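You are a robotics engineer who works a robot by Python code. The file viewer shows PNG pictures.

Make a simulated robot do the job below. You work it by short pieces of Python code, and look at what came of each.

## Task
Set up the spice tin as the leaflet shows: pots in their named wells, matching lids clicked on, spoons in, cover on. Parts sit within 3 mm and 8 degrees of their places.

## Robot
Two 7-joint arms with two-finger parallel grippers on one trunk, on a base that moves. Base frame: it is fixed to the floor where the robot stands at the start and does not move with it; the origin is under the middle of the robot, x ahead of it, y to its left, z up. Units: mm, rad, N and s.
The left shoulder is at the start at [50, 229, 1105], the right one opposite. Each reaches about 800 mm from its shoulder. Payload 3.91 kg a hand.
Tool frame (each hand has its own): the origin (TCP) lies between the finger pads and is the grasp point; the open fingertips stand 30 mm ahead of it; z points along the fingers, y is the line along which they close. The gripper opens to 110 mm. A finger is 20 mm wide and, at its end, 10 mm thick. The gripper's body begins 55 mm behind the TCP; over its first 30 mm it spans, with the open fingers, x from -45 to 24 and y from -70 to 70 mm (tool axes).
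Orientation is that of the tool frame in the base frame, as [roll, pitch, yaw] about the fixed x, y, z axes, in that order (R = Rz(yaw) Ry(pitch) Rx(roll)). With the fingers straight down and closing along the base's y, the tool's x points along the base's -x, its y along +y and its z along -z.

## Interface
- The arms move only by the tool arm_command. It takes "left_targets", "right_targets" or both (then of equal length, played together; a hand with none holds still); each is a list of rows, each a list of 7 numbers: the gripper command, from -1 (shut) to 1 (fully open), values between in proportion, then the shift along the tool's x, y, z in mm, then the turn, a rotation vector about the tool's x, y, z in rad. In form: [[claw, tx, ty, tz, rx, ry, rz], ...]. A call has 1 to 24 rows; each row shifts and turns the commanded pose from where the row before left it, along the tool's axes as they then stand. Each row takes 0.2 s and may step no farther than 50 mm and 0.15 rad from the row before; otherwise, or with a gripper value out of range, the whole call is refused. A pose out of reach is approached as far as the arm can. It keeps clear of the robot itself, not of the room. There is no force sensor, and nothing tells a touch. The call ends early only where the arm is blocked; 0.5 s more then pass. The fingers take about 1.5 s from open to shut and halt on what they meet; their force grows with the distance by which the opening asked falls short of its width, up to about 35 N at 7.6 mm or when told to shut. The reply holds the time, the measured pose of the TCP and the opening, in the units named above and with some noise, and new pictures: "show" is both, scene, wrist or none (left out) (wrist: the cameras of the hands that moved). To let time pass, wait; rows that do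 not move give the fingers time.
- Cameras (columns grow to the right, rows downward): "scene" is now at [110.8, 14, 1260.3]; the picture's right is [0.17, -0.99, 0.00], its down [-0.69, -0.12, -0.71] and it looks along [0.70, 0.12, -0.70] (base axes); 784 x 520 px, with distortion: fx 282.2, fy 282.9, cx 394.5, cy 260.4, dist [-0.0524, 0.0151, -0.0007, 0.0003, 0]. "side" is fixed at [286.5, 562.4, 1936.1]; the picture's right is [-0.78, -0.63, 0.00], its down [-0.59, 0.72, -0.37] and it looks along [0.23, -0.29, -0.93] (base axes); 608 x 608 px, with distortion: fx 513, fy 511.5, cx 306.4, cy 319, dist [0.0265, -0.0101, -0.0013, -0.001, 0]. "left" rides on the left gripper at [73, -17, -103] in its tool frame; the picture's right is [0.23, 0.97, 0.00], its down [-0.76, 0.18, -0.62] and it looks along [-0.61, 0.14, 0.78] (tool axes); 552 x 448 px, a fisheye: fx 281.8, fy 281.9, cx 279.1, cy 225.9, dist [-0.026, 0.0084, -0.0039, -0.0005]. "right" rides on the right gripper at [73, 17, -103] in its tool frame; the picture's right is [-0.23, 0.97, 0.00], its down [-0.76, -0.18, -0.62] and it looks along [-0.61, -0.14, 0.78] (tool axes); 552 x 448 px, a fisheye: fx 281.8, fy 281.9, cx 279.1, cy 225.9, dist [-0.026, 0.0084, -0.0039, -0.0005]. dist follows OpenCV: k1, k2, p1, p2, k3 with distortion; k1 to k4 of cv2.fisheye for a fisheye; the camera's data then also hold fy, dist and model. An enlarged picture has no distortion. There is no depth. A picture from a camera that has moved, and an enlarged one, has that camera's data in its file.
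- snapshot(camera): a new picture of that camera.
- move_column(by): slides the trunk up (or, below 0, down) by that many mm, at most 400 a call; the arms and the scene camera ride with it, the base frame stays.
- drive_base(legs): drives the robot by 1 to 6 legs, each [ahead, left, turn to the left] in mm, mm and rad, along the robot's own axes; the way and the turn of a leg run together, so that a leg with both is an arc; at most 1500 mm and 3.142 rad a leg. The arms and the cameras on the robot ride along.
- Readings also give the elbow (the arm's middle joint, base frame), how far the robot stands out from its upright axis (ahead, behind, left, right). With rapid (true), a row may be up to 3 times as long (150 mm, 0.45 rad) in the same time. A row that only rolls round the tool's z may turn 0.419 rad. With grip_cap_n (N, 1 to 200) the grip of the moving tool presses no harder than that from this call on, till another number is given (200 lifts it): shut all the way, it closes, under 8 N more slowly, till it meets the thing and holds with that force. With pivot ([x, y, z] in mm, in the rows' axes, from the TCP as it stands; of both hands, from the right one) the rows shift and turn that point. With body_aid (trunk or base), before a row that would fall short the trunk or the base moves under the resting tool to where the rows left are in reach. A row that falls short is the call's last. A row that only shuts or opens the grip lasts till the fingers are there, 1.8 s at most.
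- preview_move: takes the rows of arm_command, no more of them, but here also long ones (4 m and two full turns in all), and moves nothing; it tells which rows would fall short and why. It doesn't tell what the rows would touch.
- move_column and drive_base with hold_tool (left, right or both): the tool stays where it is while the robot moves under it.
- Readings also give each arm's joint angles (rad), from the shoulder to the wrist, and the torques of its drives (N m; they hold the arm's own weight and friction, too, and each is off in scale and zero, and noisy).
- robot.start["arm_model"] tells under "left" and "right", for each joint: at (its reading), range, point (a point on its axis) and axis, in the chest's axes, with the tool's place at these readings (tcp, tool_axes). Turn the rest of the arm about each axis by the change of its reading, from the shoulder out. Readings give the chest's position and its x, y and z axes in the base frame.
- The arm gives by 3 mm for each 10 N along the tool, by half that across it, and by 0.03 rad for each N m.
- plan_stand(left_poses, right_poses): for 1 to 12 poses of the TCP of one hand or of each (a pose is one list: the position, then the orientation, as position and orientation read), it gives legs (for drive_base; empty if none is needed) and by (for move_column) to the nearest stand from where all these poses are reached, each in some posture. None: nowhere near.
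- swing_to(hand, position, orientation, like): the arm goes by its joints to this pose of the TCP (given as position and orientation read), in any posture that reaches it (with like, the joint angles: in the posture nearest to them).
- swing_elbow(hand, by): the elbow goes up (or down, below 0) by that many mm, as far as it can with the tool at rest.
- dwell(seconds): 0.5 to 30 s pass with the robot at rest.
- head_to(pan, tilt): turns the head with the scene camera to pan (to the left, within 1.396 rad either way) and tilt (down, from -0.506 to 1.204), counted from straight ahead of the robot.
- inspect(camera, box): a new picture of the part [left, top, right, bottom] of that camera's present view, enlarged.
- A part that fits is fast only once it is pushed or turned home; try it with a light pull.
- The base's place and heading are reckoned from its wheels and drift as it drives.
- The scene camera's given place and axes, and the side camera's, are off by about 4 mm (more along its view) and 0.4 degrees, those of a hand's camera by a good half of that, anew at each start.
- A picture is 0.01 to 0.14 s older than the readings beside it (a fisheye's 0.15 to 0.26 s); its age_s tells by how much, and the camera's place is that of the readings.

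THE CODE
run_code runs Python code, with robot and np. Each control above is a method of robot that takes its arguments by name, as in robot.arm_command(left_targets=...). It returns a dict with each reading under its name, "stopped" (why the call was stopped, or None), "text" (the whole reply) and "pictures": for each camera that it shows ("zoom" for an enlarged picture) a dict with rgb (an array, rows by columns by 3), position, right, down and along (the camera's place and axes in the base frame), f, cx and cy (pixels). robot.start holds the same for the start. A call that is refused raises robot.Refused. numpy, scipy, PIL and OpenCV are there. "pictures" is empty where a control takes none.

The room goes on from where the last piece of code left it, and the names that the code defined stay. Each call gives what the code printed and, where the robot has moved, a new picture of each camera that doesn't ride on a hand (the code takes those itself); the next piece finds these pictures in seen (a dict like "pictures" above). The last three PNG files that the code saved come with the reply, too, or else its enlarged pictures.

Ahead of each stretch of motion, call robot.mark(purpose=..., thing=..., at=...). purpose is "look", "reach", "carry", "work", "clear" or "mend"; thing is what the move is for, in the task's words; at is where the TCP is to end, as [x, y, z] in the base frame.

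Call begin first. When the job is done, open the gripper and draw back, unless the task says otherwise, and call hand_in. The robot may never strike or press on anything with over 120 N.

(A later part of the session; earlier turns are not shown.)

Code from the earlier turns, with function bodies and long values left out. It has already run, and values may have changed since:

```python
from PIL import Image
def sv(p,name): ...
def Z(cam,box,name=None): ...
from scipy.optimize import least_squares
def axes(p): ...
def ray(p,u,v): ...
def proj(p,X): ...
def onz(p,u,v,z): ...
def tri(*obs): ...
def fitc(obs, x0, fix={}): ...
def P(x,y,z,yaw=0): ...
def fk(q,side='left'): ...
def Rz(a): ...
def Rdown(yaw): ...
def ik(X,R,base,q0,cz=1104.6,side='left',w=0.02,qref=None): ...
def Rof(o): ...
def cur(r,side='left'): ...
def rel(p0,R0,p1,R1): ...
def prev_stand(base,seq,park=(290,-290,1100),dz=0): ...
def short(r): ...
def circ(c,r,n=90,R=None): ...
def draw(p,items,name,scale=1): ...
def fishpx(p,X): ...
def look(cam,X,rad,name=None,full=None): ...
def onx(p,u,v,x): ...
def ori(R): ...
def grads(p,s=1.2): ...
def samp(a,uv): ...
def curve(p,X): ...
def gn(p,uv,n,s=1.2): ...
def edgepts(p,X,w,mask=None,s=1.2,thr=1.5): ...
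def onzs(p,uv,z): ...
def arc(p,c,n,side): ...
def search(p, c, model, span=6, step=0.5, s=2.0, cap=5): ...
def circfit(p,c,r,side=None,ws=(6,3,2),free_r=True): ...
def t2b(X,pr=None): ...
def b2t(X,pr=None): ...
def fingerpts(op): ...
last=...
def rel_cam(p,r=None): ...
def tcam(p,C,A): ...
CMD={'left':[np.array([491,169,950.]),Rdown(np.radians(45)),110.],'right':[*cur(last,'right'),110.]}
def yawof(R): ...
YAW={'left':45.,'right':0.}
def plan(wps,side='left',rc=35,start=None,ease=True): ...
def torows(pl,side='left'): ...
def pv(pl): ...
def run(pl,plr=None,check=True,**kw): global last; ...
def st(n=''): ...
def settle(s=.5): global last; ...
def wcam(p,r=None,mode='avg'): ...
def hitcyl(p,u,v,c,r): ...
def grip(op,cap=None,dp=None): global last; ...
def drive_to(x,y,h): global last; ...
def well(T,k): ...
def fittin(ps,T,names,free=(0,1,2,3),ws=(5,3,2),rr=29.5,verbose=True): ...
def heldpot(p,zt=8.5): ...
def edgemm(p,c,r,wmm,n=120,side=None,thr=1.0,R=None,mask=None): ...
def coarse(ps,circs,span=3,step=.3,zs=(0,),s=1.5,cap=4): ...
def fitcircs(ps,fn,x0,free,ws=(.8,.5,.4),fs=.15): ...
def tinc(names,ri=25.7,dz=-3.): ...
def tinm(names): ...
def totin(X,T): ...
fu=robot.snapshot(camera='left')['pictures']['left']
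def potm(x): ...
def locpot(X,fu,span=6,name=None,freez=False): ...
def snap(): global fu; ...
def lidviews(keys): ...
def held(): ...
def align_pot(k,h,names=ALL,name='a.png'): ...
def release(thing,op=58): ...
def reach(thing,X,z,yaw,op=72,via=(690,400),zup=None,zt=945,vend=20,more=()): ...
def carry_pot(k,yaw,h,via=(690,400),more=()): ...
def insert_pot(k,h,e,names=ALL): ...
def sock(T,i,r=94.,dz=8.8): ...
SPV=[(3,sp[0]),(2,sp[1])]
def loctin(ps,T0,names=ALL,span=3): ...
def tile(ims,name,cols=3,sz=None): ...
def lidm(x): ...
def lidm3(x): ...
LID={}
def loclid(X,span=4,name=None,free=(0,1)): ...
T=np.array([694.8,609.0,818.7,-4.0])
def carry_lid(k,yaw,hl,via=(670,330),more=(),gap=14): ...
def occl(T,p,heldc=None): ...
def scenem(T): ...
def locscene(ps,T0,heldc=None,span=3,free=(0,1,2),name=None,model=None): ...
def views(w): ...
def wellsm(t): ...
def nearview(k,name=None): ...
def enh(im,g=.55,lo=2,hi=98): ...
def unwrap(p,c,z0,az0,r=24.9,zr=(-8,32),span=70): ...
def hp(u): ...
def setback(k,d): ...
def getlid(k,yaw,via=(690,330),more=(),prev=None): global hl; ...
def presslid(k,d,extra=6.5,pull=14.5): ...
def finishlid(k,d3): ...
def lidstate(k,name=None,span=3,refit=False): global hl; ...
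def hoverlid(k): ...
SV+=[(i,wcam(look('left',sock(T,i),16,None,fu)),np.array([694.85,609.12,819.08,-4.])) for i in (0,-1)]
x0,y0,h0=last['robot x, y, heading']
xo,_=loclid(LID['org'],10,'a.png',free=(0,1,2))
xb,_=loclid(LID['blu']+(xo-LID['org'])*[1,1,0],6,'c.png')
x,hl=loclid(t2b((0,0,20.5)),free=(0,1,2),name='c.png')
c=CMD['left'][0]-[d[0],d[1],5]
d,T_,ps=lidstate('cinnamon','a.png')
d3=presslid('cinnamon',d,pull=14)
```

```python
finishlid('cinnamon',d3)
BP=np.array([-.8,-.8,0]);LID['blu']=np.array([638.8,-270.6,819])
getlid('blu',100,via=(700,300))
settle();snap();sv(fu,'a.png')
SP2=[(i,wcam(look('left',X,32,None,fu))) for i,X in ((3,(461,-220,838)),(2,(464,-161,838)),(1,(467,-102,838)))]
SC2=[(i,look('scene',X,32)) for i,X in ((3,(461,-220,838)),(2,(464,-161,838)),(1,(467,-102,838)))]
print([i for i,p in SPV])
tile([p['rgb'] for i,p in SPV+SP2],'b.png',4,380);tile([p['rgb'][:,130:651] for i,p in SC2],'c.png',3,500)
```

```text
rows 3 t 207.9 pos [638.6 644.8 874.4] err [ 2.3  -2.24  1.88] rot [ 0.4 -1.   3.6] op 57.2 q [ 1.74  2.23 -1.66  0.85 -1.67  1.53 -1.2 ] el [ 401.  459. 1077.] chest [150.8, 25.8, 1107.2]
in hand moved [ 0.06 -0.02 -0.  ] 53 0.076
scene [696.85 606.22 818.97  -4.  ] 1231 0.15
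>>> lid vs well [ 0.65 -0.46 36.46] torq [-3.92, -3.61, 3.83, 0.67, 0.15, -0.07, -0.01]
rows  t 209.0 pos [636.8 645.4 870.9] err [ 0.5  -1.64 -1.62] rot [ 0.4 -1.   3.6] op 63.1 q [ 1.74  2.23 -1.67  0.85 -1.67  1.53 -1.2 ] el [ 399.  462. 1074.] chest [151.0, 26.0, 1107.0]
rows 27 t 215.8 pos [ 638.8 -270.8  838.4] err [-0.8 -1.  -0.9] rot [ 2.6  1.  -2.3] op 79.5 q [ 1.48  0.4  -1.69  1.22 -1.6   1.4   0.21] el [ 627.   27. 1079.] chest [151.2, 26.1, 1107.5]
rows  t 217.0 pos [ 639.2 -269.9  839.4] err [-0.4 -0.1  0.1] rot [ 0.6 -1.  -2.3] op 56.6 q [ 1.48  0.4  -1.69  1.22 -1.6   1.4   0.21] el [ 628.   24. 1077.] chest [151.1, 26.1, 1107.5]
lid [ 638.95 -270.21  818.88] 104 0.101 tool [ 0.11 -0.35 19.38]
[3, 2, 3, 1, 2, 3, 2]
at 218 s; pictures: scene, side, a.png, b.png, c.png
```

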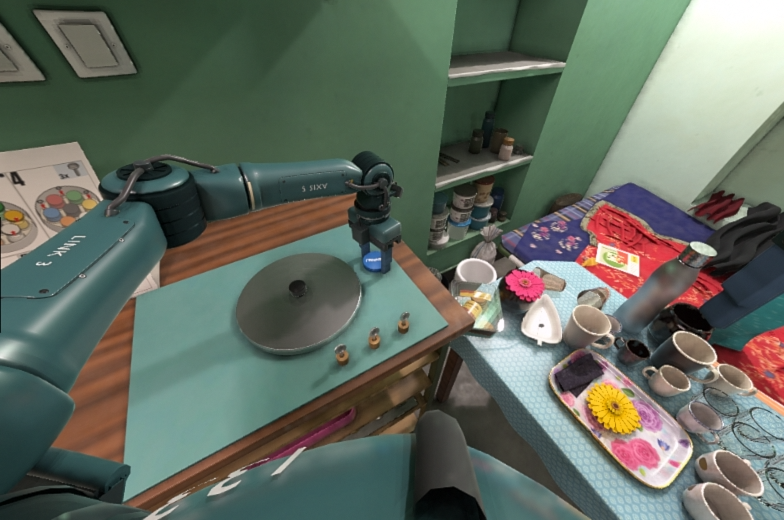

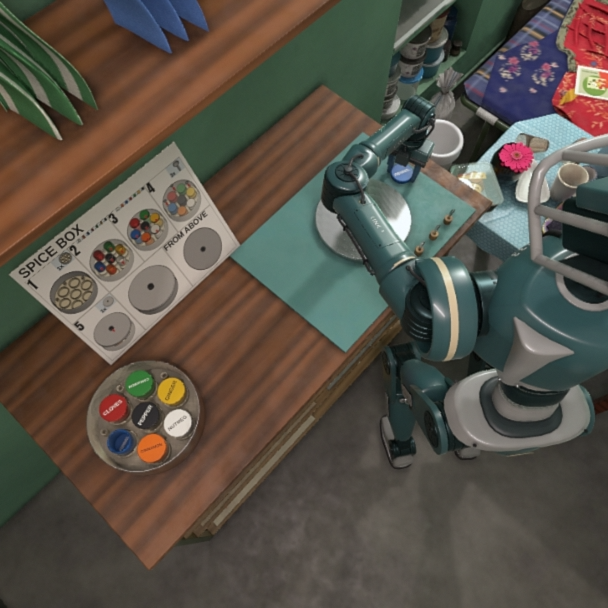

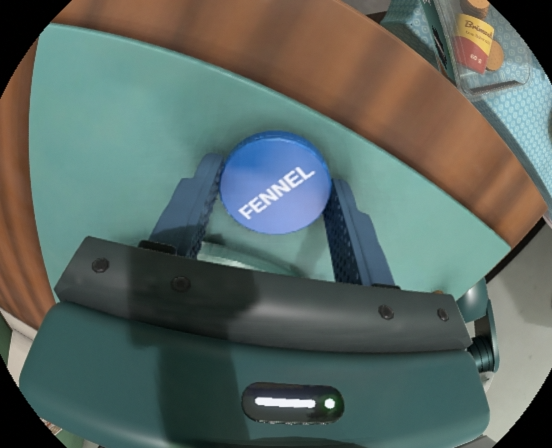

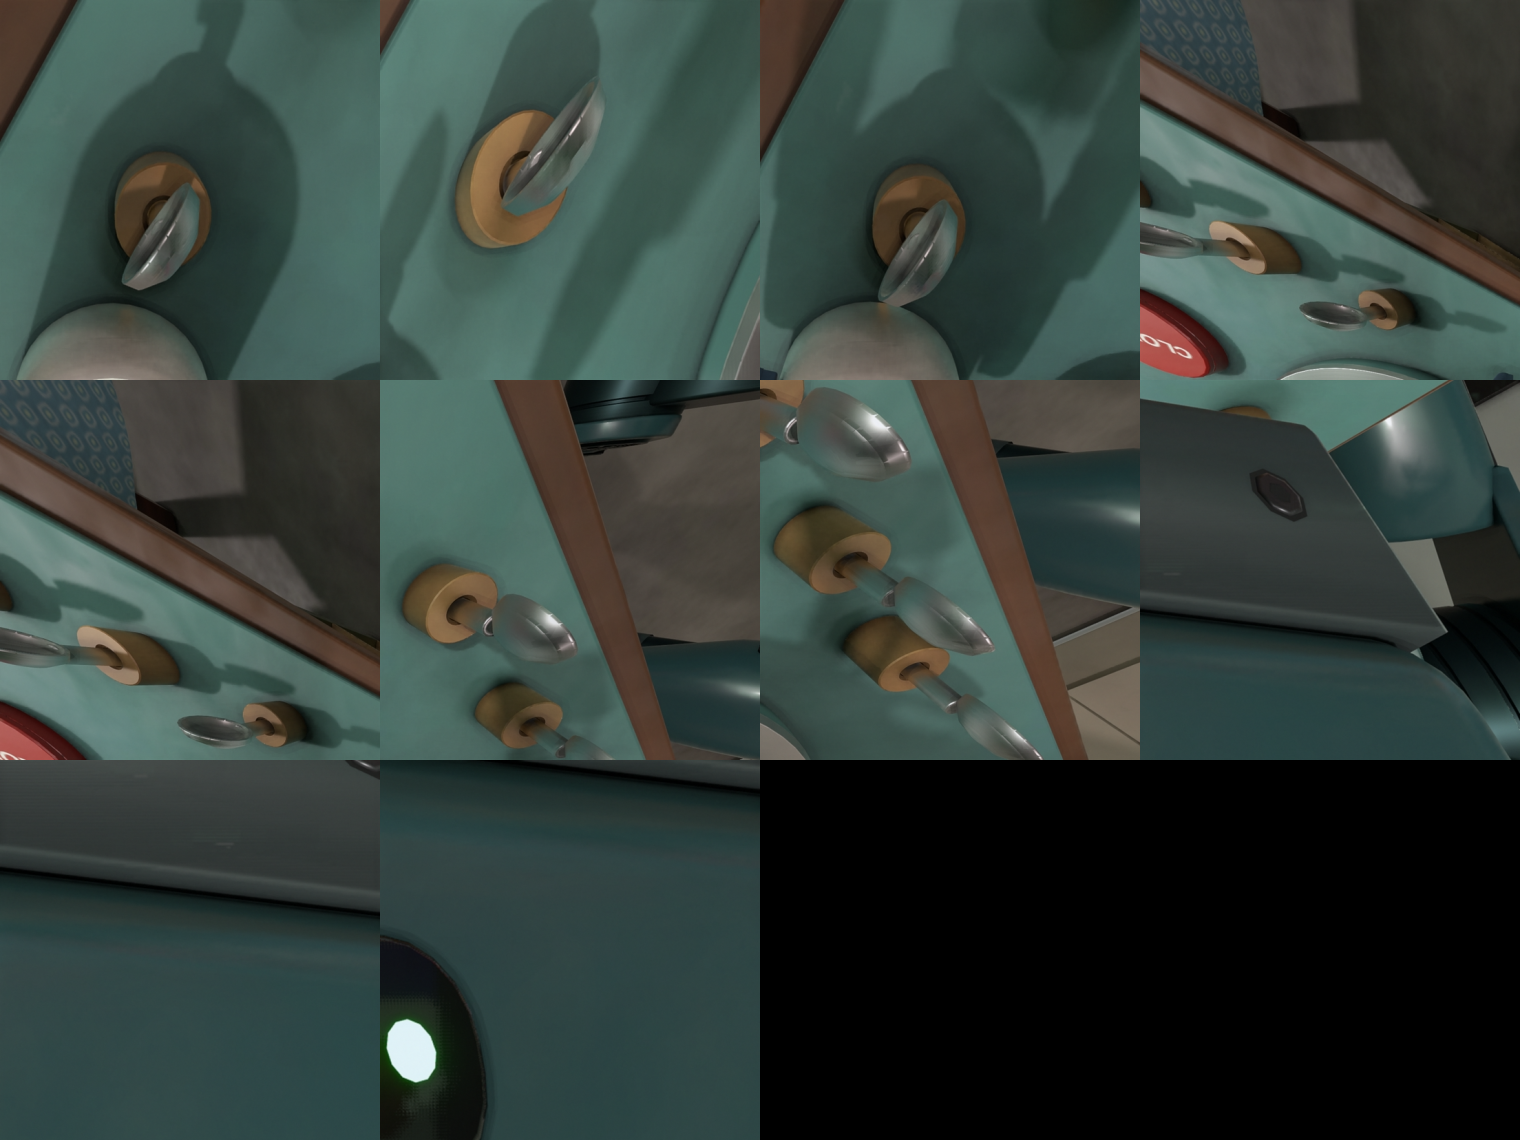

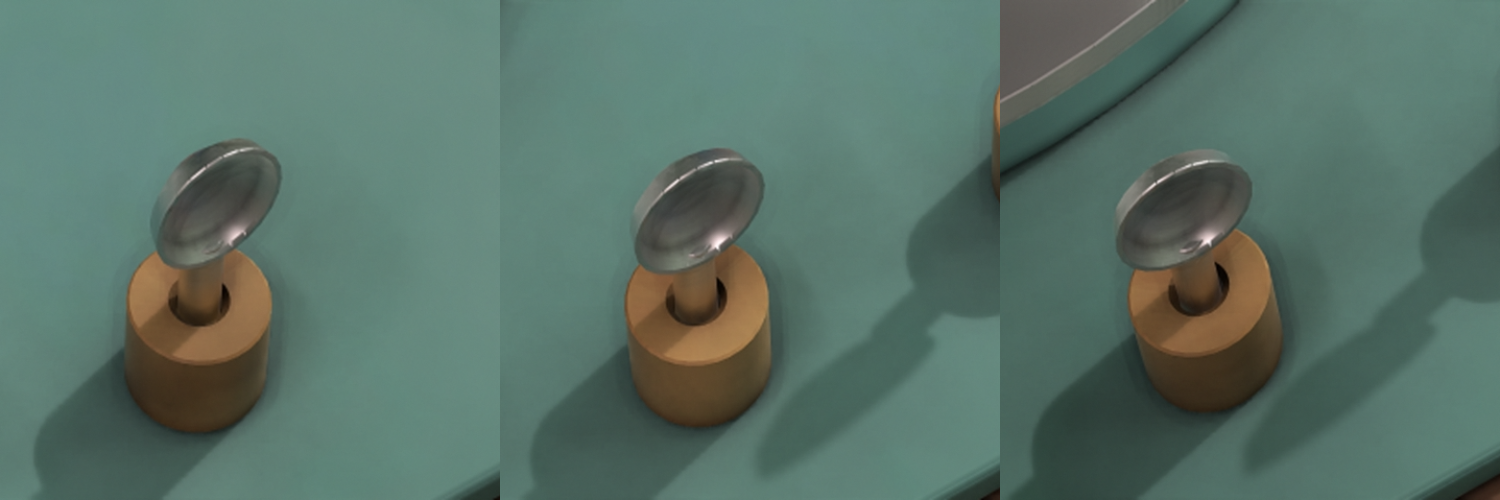

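```python
w=well(T,'fennel');robot.mark(purpose='carry',thing='fennel lid',at=[float(w[0]),float(w[1]),874.])
c=CMD['left'][0]
run(plan([dict(p=(c[0],c[1],930),rc=50),dict(p=(690,150,930),yaw=95,rc=150),dict(p=(w[0]-2,w[1]-128,918),yaw=86)]))
x0,y0,h0=last['robot x, y, heading'];p_before=cur(last)[0]-CMD['left'][0]
drive_to(x0+2,y0+128,h0);settle();st()
CMD['left'][0]=CMD['left'][0]+((cur(last)[0]-CMD['left'][0])-[1,0,0])*[1,1,0];CMD['left'][1]=Rdown(np.radians(YAW['left']))
d,T_,ps=lidstate('fennel','a.png',span=8,refit=True);sv(fu,'b.png')
T_=locscene(ps,T_,t2b(hl,ps[0]['tcp']),span=.4,free=(0,1,2,3))
```

```text
rows 21 t 222.2 pos [698.5 548.9 916.9] err [-0.54 -0.83 -1.1 ] rot [-3.6 -5.  -1.6] op 56.6 q [ 1.68  2.19 -1.57  1.19 -1.67  1.63 -1.88] el [ 412.  457. 1091.] chest [151.3, 25.1, 1108.0]
None [153.2, 157.8, -0.771] [336.0, 295.0, 811.0, 584.0]
rows  t 223.9 pos [702.1 675.3 915.4] err [ 1.47 -3.25 -2.6 ] rot [-3.6 -4.  -3.6] op 56.6 q [ 1.68  2.19 -1.57  1.19 -1.67  1.63 -1.87] el [ 417.  588. 1091.] chest [151.9, 155.7, 1107.4]
rows  t 224.4 pos [702.  675.6 915.5] err [ 1.37 -2.95 -2.5 ] rot [-3.6 -4.  -3.6] op 56.6 q [ 1.68  2.19 -1.57  1.19 -1.67  1.63 -1.87] el [ 417.  588. 1091.] chest [151.9, 155.9, 1107.4]
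lid [702.3  675.6  897.39] 100 0.067 tool [ 0.51 -0.31 18.33]
scene [697.52 605.56 818.78  -4.  ] 1186 0.198
>>> lid vs well [-0.23 -1.49 78.61] torq [-2.67, -1.96, 5.62, 0.74, 0.04, -0.08, 0.01]
scene [697.41 605.56 818.67  -4.23] 1202 0.173
at 224 s; pictures: scene, side, a.png, b.png
```

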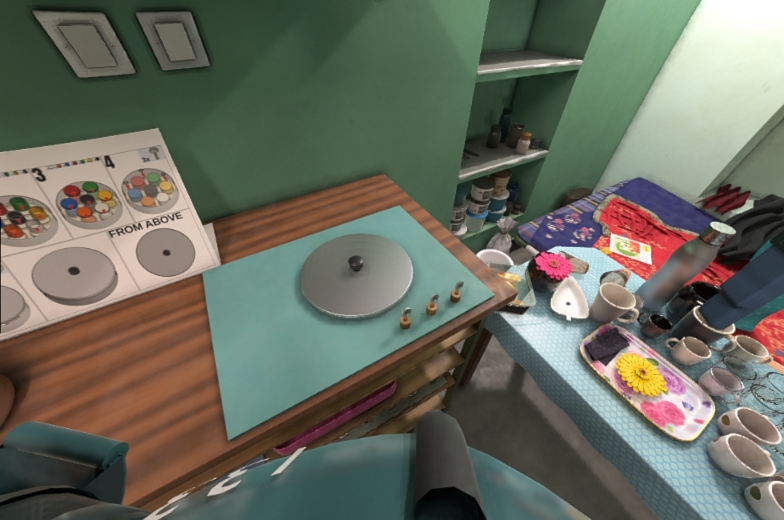

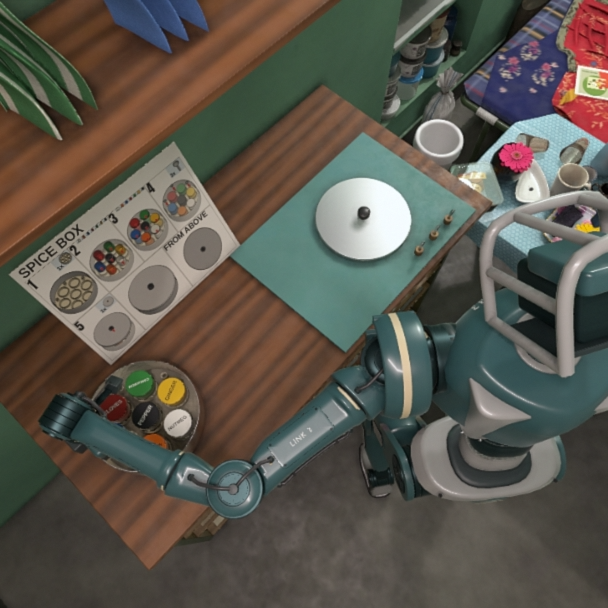

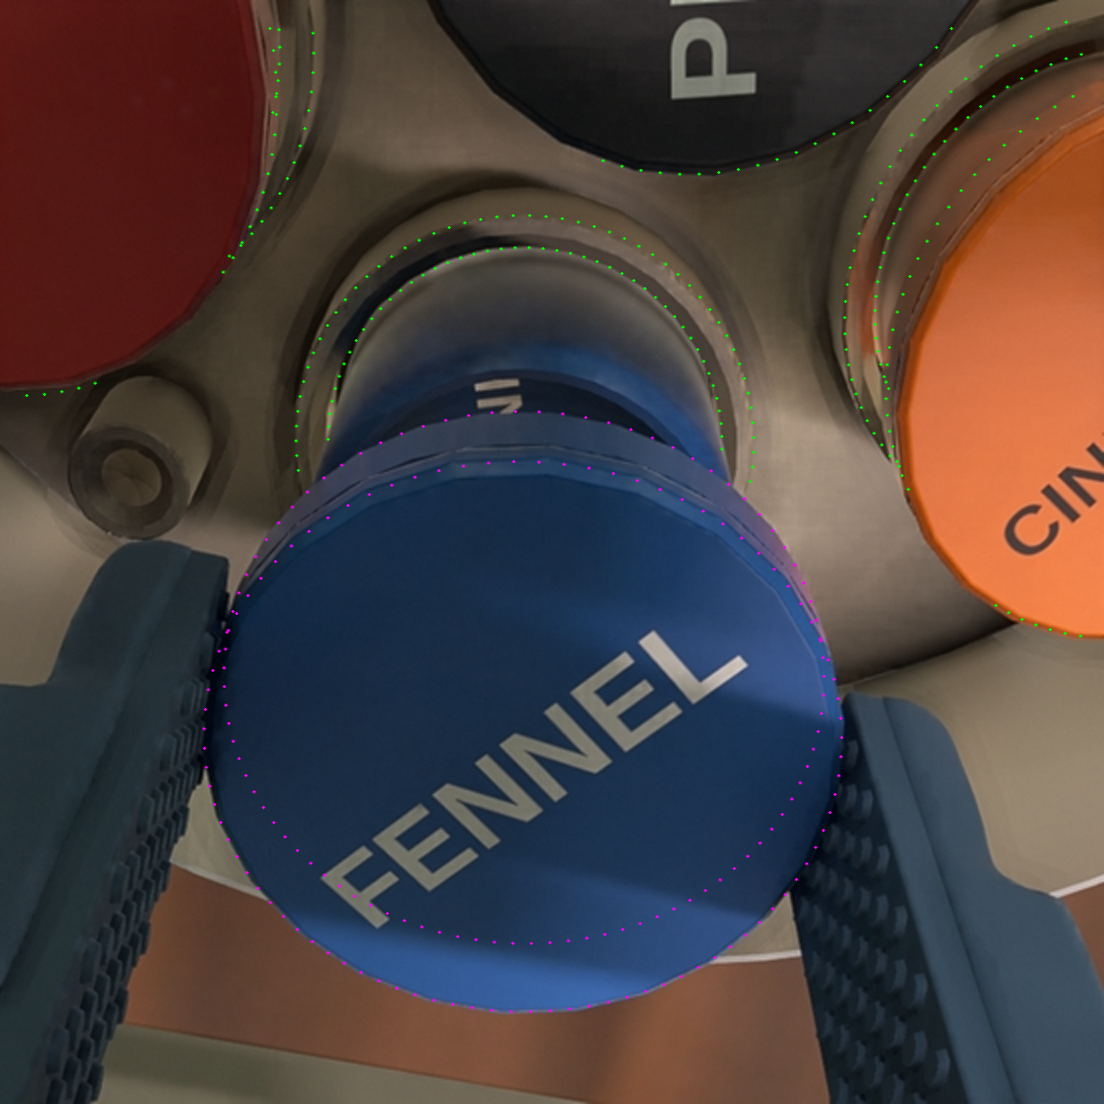

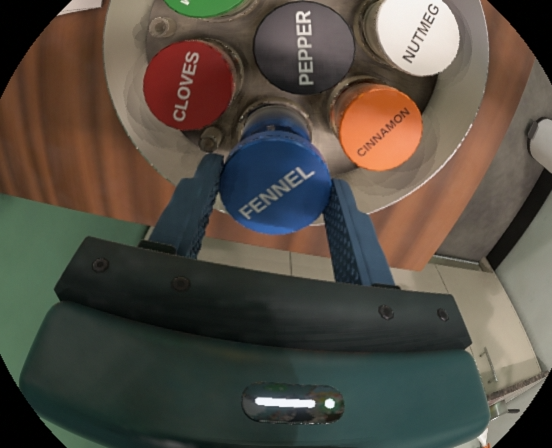

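```python
T=T_.copy();T[2]=818.7
c=CMD['left'][0]-[d[0],d[1],d[2]-58.5]
run(plan([dict(p=c,v=12)]));settle()
d,T_,ps=lidstate('fennel','a.png',refit=True)
assert np.hypot(*d[:2])<1.8
SV+=[(1,wcam(look('left',sock(T,1),16,None,fu)),T_.copy())]
d3=presslid('fennel',d,pull=14)
```

```text
rows 2 t 225.6 pos [703.1 677.2 895.3] err [ 1.87  0.11 -2.59] rot [-3.6 -4.  -3.6] op 56.6 q [ 1.7   2.19 -1.64  1.18 -1.66  1.58 -1.88] el [ 416.  586. 1085.] chest [151.9, 155.9, 1107.4]
lid [702.02 676.68 877.25] 103 0.085 tool [ 0.48 -0.28 18.38]
scene [697.22 605.57 818.56  -4.23] 1174 0.157
>>> lid vs well [-0.5  -0.39 58.7 ] torq [-2.88, -2.71, 5.6, 0.58, 0.03, -0.08, -0.02]
rows 8 t 228.0 pos [702.  676.  873.1] err [ 0.35 -1.42  4.81] rot [-0.6 -7.  -3.6] op 56.6 q [ 1.73  2.19 -1.72  1.17 -1.65  1.51 -1.88] el [ 415.  585. 1080.] chest [151.1, 154.9, 1107.6]
in hand moved [-0.05  0.04  0.  ] 55 0.069
scene [696.63 605.28 818.43  -4.23] 1200 0.178
>>> lid vs well [-0.5  -0.58 35.88] torq [-2.39, -2.72, 1.35, 0.99, 0.5, 0.01, -0.02]
rows 4 t 229.7 pos [701.7 677.5 887.1] err [ 0.05  0.08 -1.69] rot [-3.6 -4.  -1.6] op 56.6 q [ 1.71  2.19 -1.66  1.18 -1.66  1.56 -1.88] el [ 417.  585. 1082.] chest [151.1, 155.3, 1106.7]
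in hand moved [-0.02  0.08  0.  ] 56 0.063
scene [696.95 606.38 818.58  -4.23] 1234 0.166
>>> lid vs well [-0.62 -0.26 49.82] torq [-2.51, -3.3, 5.54, 0.36, 0.03, -0.03, -0.02]
at 230 s; pictures: scene, side, a.png, b.png
```

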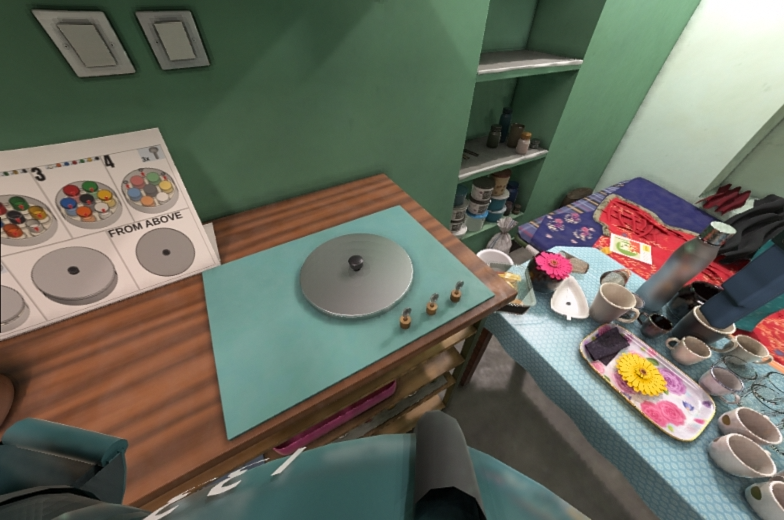

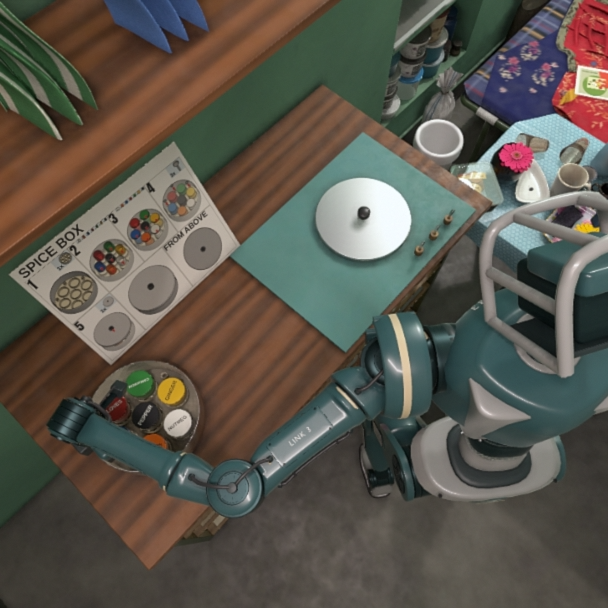

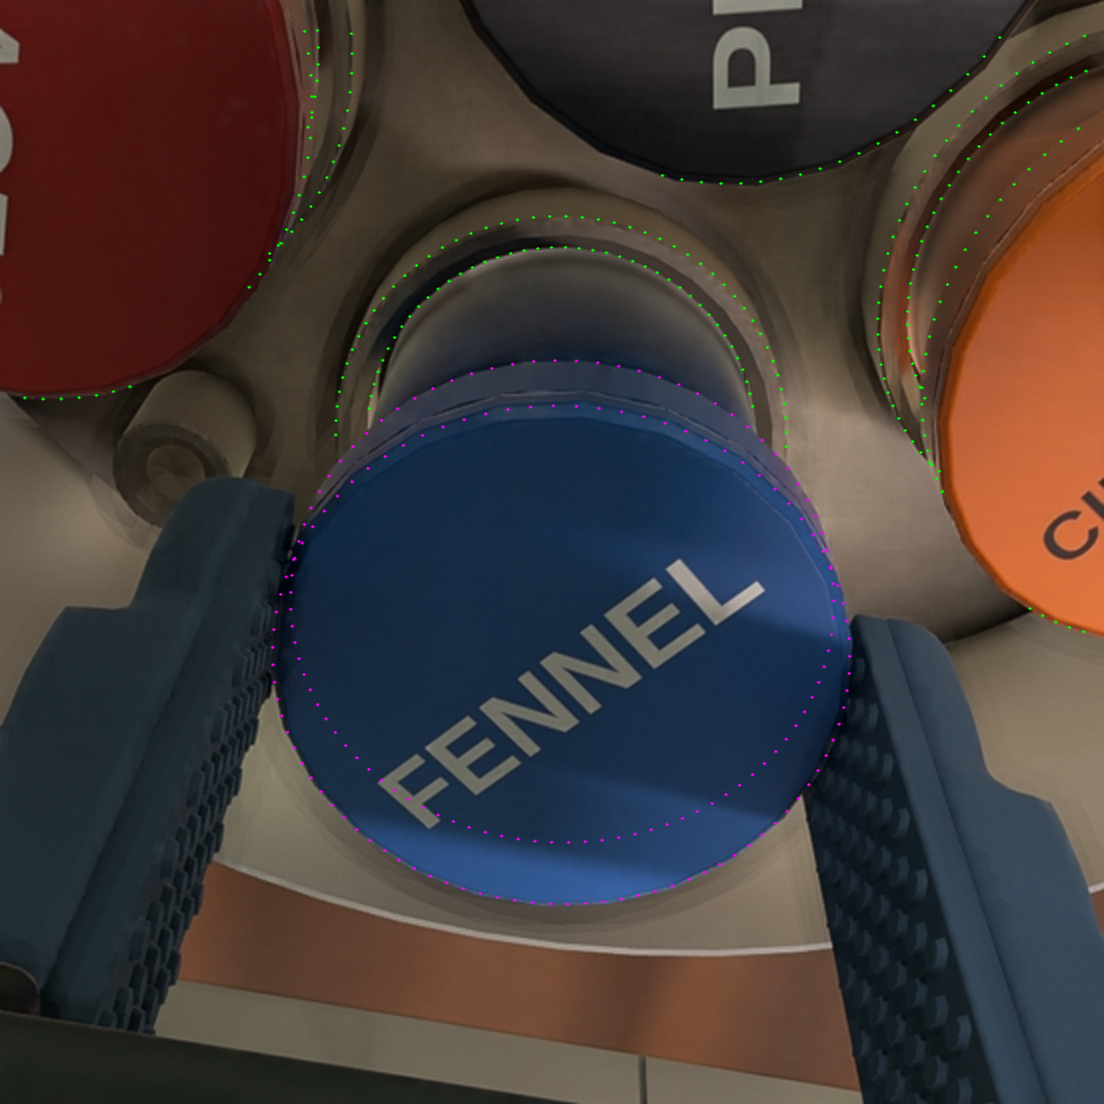

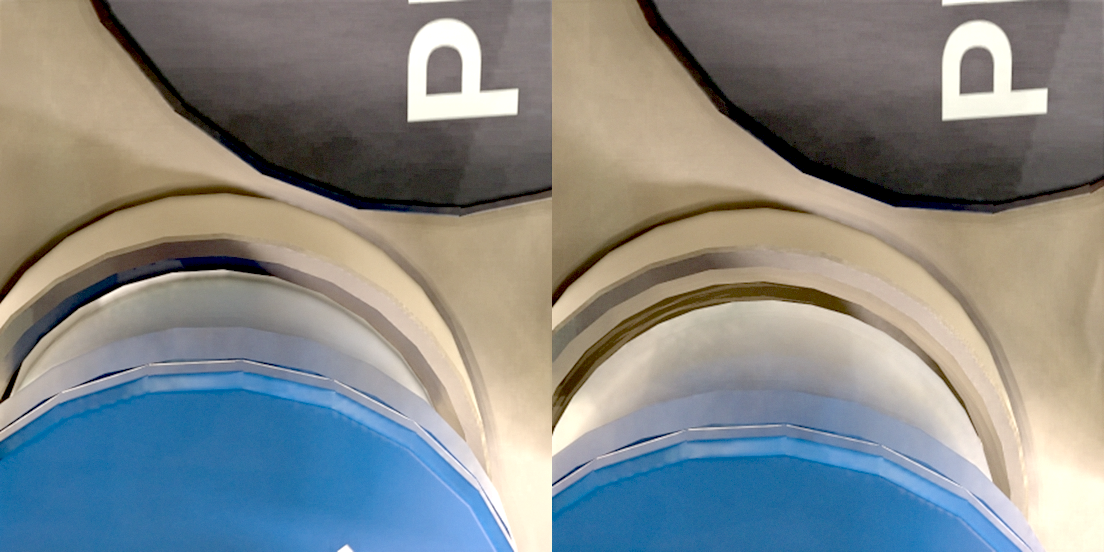

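```python
finishlid('fennel',d3)
tile([enh(p['rgb'],.8) for i,p,t in SV],'a.png',4,380)
tile([SPV[i][1]['rgb'] for i in (0,1,2,5)],'b.png',2)
tile([SPV[i][1]['rgb'] for i in (3,6)],'c.png',2)
```

```text
rows 3 t 231.2 pos [704.  677.6 874.1] err [ 1.98  0.02 -0.17] rot [-3.6 -4.  -1.6] op 56.6 q [ 1.73  2.19 -1.71  1.17 -1.66  1.53 -1.88] el [ 416.  587. 1077.] chest [150.9, 155.2, 1106.8]
in hand moved [0.   0.06 0.  ] 55 0.069
scene [698.42 605.42 819.52  -4.23] 1143 0.176
>>> lid vs well [-0.5  -0.34 36.19] torq [-2.65, -2.94, 4.95, 0.69, 0.15, -0.06, 0.0]
rows  t 232.3 pos [701.6 677.8 871.9] err [-0.42  0.22 -2.37] rot [-1.6 -4.  -1.6] op 63.0 q [ 1.73  2.19 -1.71  1.17 -1.66  1.52 -1.88] el [ 415.  585. 1078.] chest [151.0, 155.2, 1106.7]
at 232 s; pictures: scene, side, a.png, b.png, c.png
```

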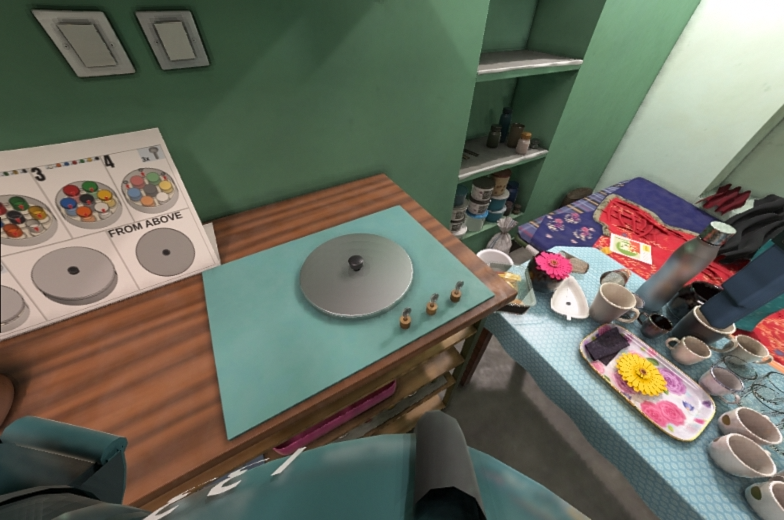

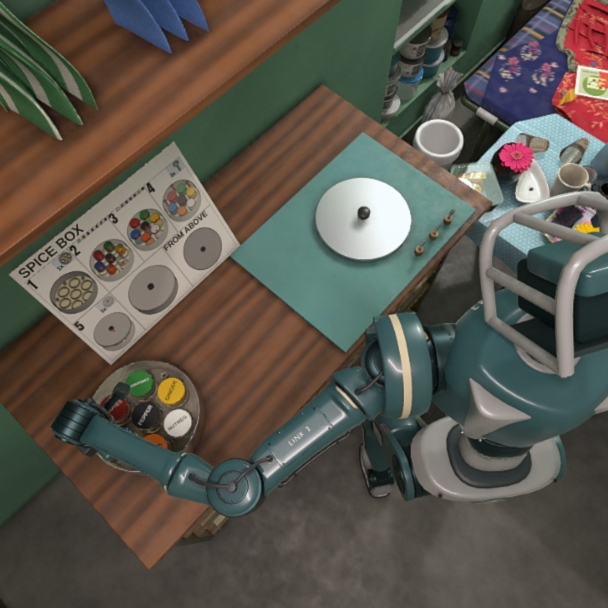

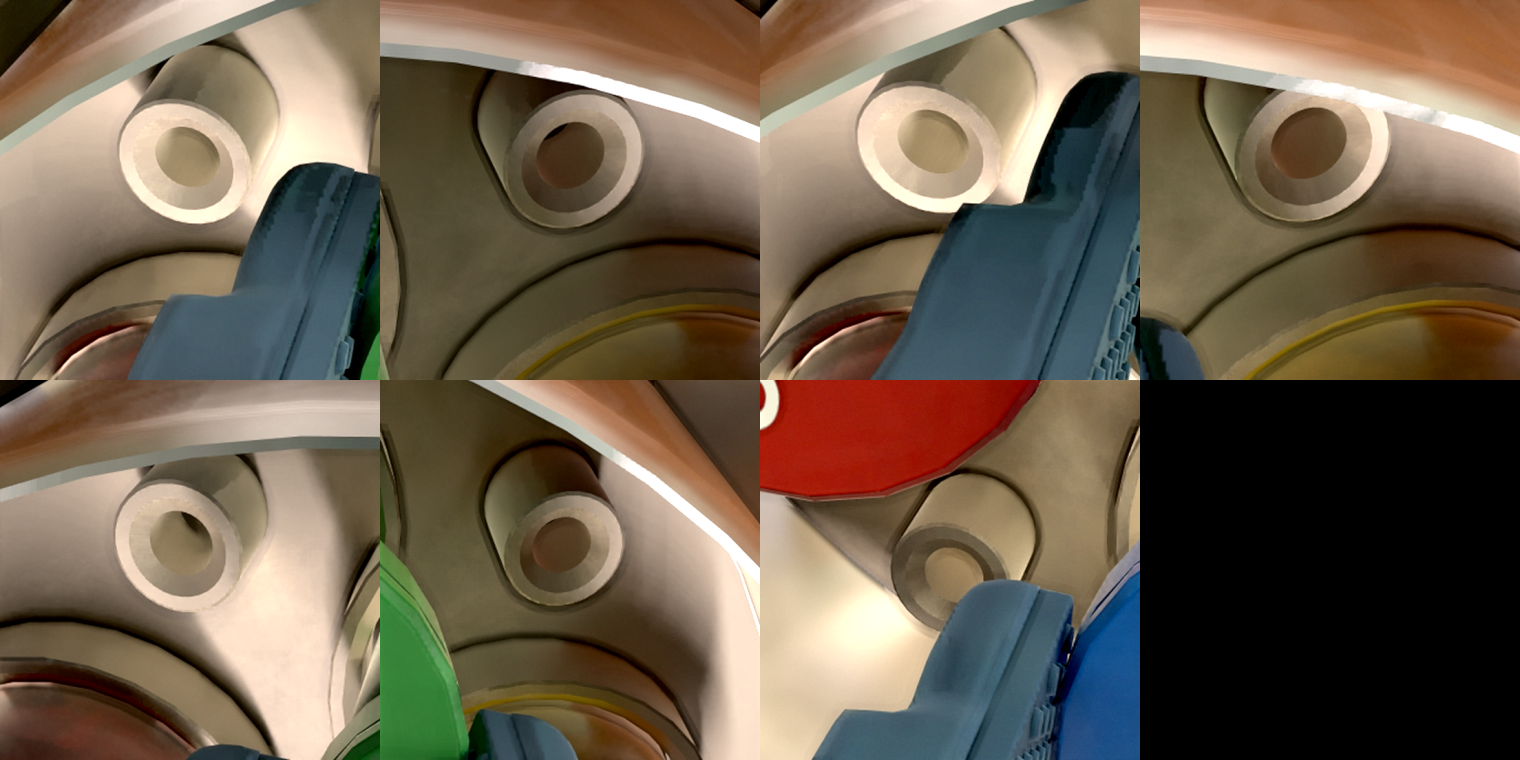

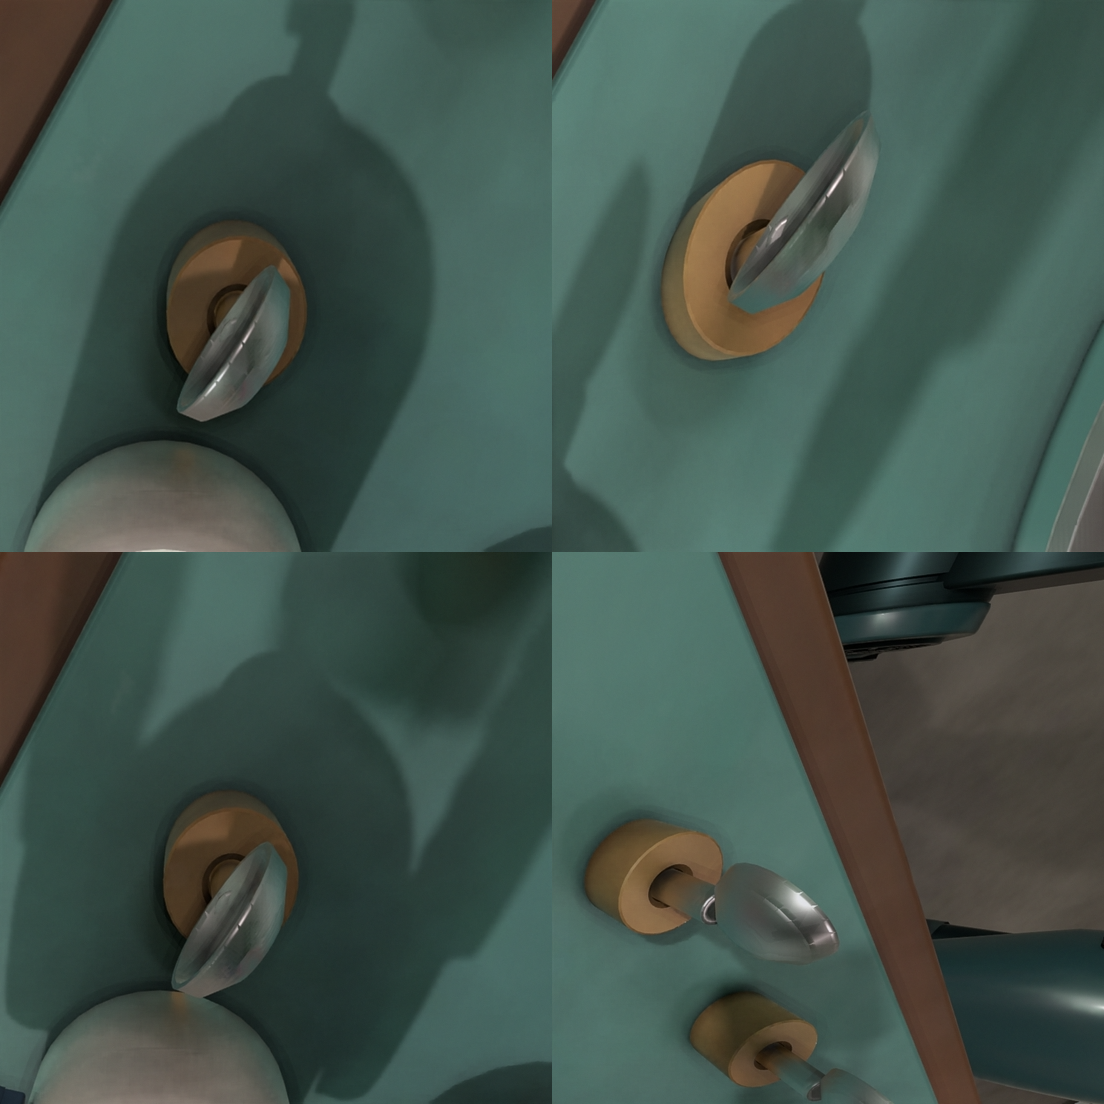

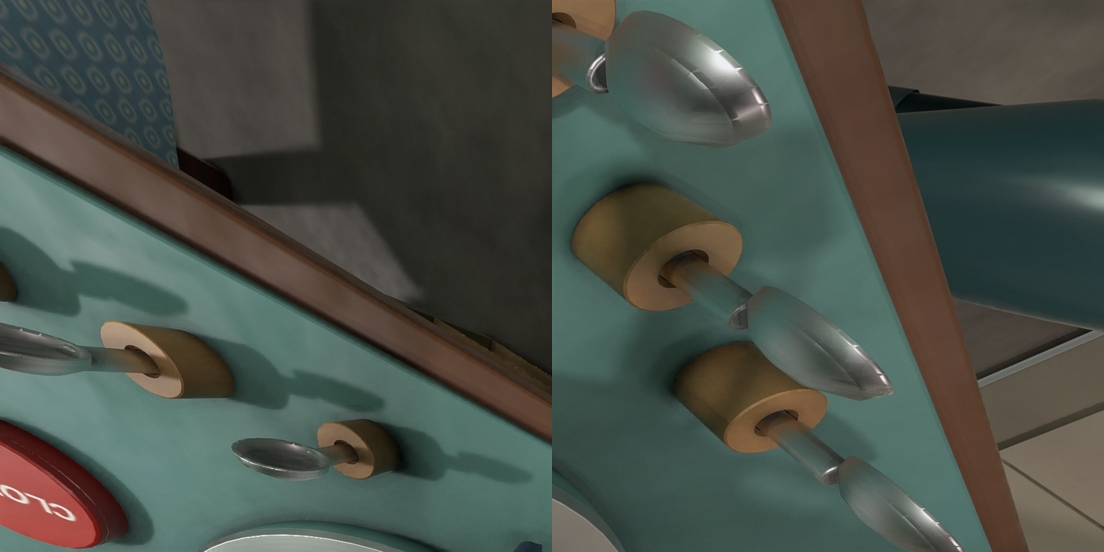

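```python
# socket model: x=[rad,dz,ro,rc,rh,dzh]
def sockfit(x0):
    x=np.array(x0,float)
    def cs(t,i,Tk): 
        c=sock(Tk,i,t[0],t[1]);return [(c,t[2]),(c,t[3]),(c-[0,0,t[5]],t[4])]
    for w in (.9,.6,.4):
        ob=[(p,i,Tk,j,edgemm(p,*cs(x,i,Tk)[j],w,60)) for i,p,Tk in SV[:6] for j in range(3)]
        def f(t):
            o=[]
            for p,i,Tk,j,pts in ob:
                c,r=cs(t,i,Tk)[j];X=onzs(p,pts,c[2]);o.append(np.hypot(*(X[:,:2]-c[:2]).T)-r)
            return np.concatenate(o)
        s=least_squares(f,x,loss='cauchy',f_scale=.15);x=s.x
    return x,len(s.fun),np.median(np.abs(s.fun))
for i,p,Tk in SV[:2]+SV[4:6]:
    pass
cen=[(185,160),(575-380,160),(928-760,148),(1313-1140,152),(179,545-380),(563-380,548-380)]
for dz in (6,8,10):
    print(dz,[totin(onz(p,u*552/380,v*552/380,Tk[2]+dz),Tk)[:2].round(1).tolist() for (i,p,Tk),(u,v) in zip(SV,cen)])
for x0 in ([94,8.8,7.5,5.7,3.7,2],[94.5,8,7.7,5.7,3.7,2],[95,7,7.7,5.7,3.7,2]): print(sockfit(x0))
A_,B_,C_=SPV[0][1],SPV[2][1],SPV[5][1]
print('stand3',tri((A_,236,312),(B_,230,877-552),(C_,671-552,884-552)))
print('stand2',tri((SPV[1][1],755-552,257),(SPV[3][1],143,360),(SPV[6][1],683-552,266)))
print('stand1',tri((SPV[3][1],343,451),(SPV[6][1],776-552,420)))
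for z in (840,845,850):
    a_,b_=onz(A_,178,409,z),onz(A_,274,266,z);a2,b2=onz(SPV[1][1],731-552,300,z),onz(SPV[1][1],866-552,112,z)
    print(z,a_,b_,np.linalg.norm(a_-b_),np.degrees(np.arctan2(*(b_-a_)[1::-1])),'|',a2,b2,np.linalg.norm(a2-b2),np.degrees(np.arctan2(*(b2-a2)[1::-1])))
```

```text
6 [[97.9, -1.3], [49.3, -84.8], [97.9, -1.1], [49.2, -84.4], [98.0, -0.9], [49.7, -84.2]]
8 [[98.2, -2.3], [50.2, -84.8], [98.3, -2.3], [50.2, -84.4], [98.4, -1.6], [50.6, -84.0]]
10 [[98.5, -3.4], [51.1, -84.8], [98.6, -3.5], [51.3, -84.3], [98.8, -2.3], [51.6, -83.7]]
(array([94.18,  8.73,  7.63,  5.86,  3.98,  2.31]), 557, np.float64(0.1402076113455042))
(array([94.42,  7.79,  7.8 ,  5.82,  4.06,  1.1 ]), 584, np.float64(0.14747029841622084))
(array([95.4 ,  7.28,  7.43,  5.83,  3.86,  2.94]), 651, np.float64(0.1546959624020472))
stand3 (array([ 464.52, -219.87,  825.06]), [0.25551653255037376, 0.854795937003149, 0.8060420196250566])
stand2 (array([ 468.14, -159.68,  825.53]), [0.262094478074623, 0.3961382308628352, 0.6483852420233475])
stand1 (array([ 471.95, -100.94,  826.45]), [0.3725937770888783, 0.37259377708878627])
840 [ 462.51 -232.03  840.  ] [ 463.42 -211.09  840.  ] 20.954687365033724 87.52509380386478 | [ 465.93 -167.45  840.  ] [ 467.67 -146.2   840.  ] 21.319694872068812 85.33103871561791
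845 [ 461.82 -231.09  845.  ] [ 462.7  -210.76  845.  ] 20.352454010009414 87.5250938038646 | [ 465.14 -168.37  845.  ] [ 466.83 -147.73  845.  ] 20.706971277235994 85.33103871561805
850 [ 461.12 -230.15  850.  ] [ 461.98 -210.42  850.  ] 19.75022065498507 87.52509380386459 | [ 464.35 -169.28  850.  ] [ 465.99 -149.26  850.  ] 20.094247682403207 85.33103871561805
at 232 s; pictures: none, as the robot has not moved
```

```python
for x0 in ([97.7,4.5,7.5,5.7,3.7,2],[97.5,5.5,7.7,5.7,3.7,2],[97.8,3.5,7.7,5.7,3.7,2]): print(sockfit(x0))
SK=sockfit([97.7,4.5,7.5,5.7,3.7,2])[0]
ims=[]
for i,p,Tk in SV[:2]+SV[4:]:
    c=sock(Tk,i,SK[0],SK[1]);draw(p,[(circ(c,SK[2],40),(0,255,0)),(circ(c,SK[3],40),(0,255,0)),(circ(c-[0,0,SK[5]],SK[4],40),(0,255,255))],'t.png');ims.append(np.array(Image.open('t.png')))
tile(ims,'a.png',3,450)
# spoon overlay
def spoonpts(c,yaw,zc=845,rb=10.2,fx=-2.2,rs=3):
    R=Rz(np.radians(yaw));t=np.linspace(0,2*np.pi,40,endpoint=False)
    rim=np.c_[fx+0*t,rb*np.cos(t),rb*np.sin(t)]@R.T+[c[0],c[1],zc]
    return np.vstack([rim,circ((c[0],c[1],825.5),rs,16),circ((c[0],c[1],825.5),10,40)])
ST={3:(464.5,-219.9),2:(468.1,-159.7),1:(471.9,-100.9)}
ims=[]
for j in (0,1,2,3,5,6):
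    p=SPV[j][1];draw(p,[(spoonpts(ST[k],-3.5),(0,255,0)) for k in ST],'t.png');ims.append(np.array(Image.open('t.png')))
tile(ims,'b.png',3,500)
import os;os.remove('t.png')
```

```text
(array([97.49,  4.6 ,  7.71,  5.74,  3.74,  1.84]), 1064, np.float64(0.08783917998870239))
(array([97.46,  4.84,  7.46,  5.73,  3.75,  2.11]), 1072, np.float64(0.0974222778111502))
(array([97.49,  4.58,  7.73,  5.74,  3.74,  1.82]), 1060, np.float64(0.08655826426547808))
at 232 s; pictures: a.png, b.png
```

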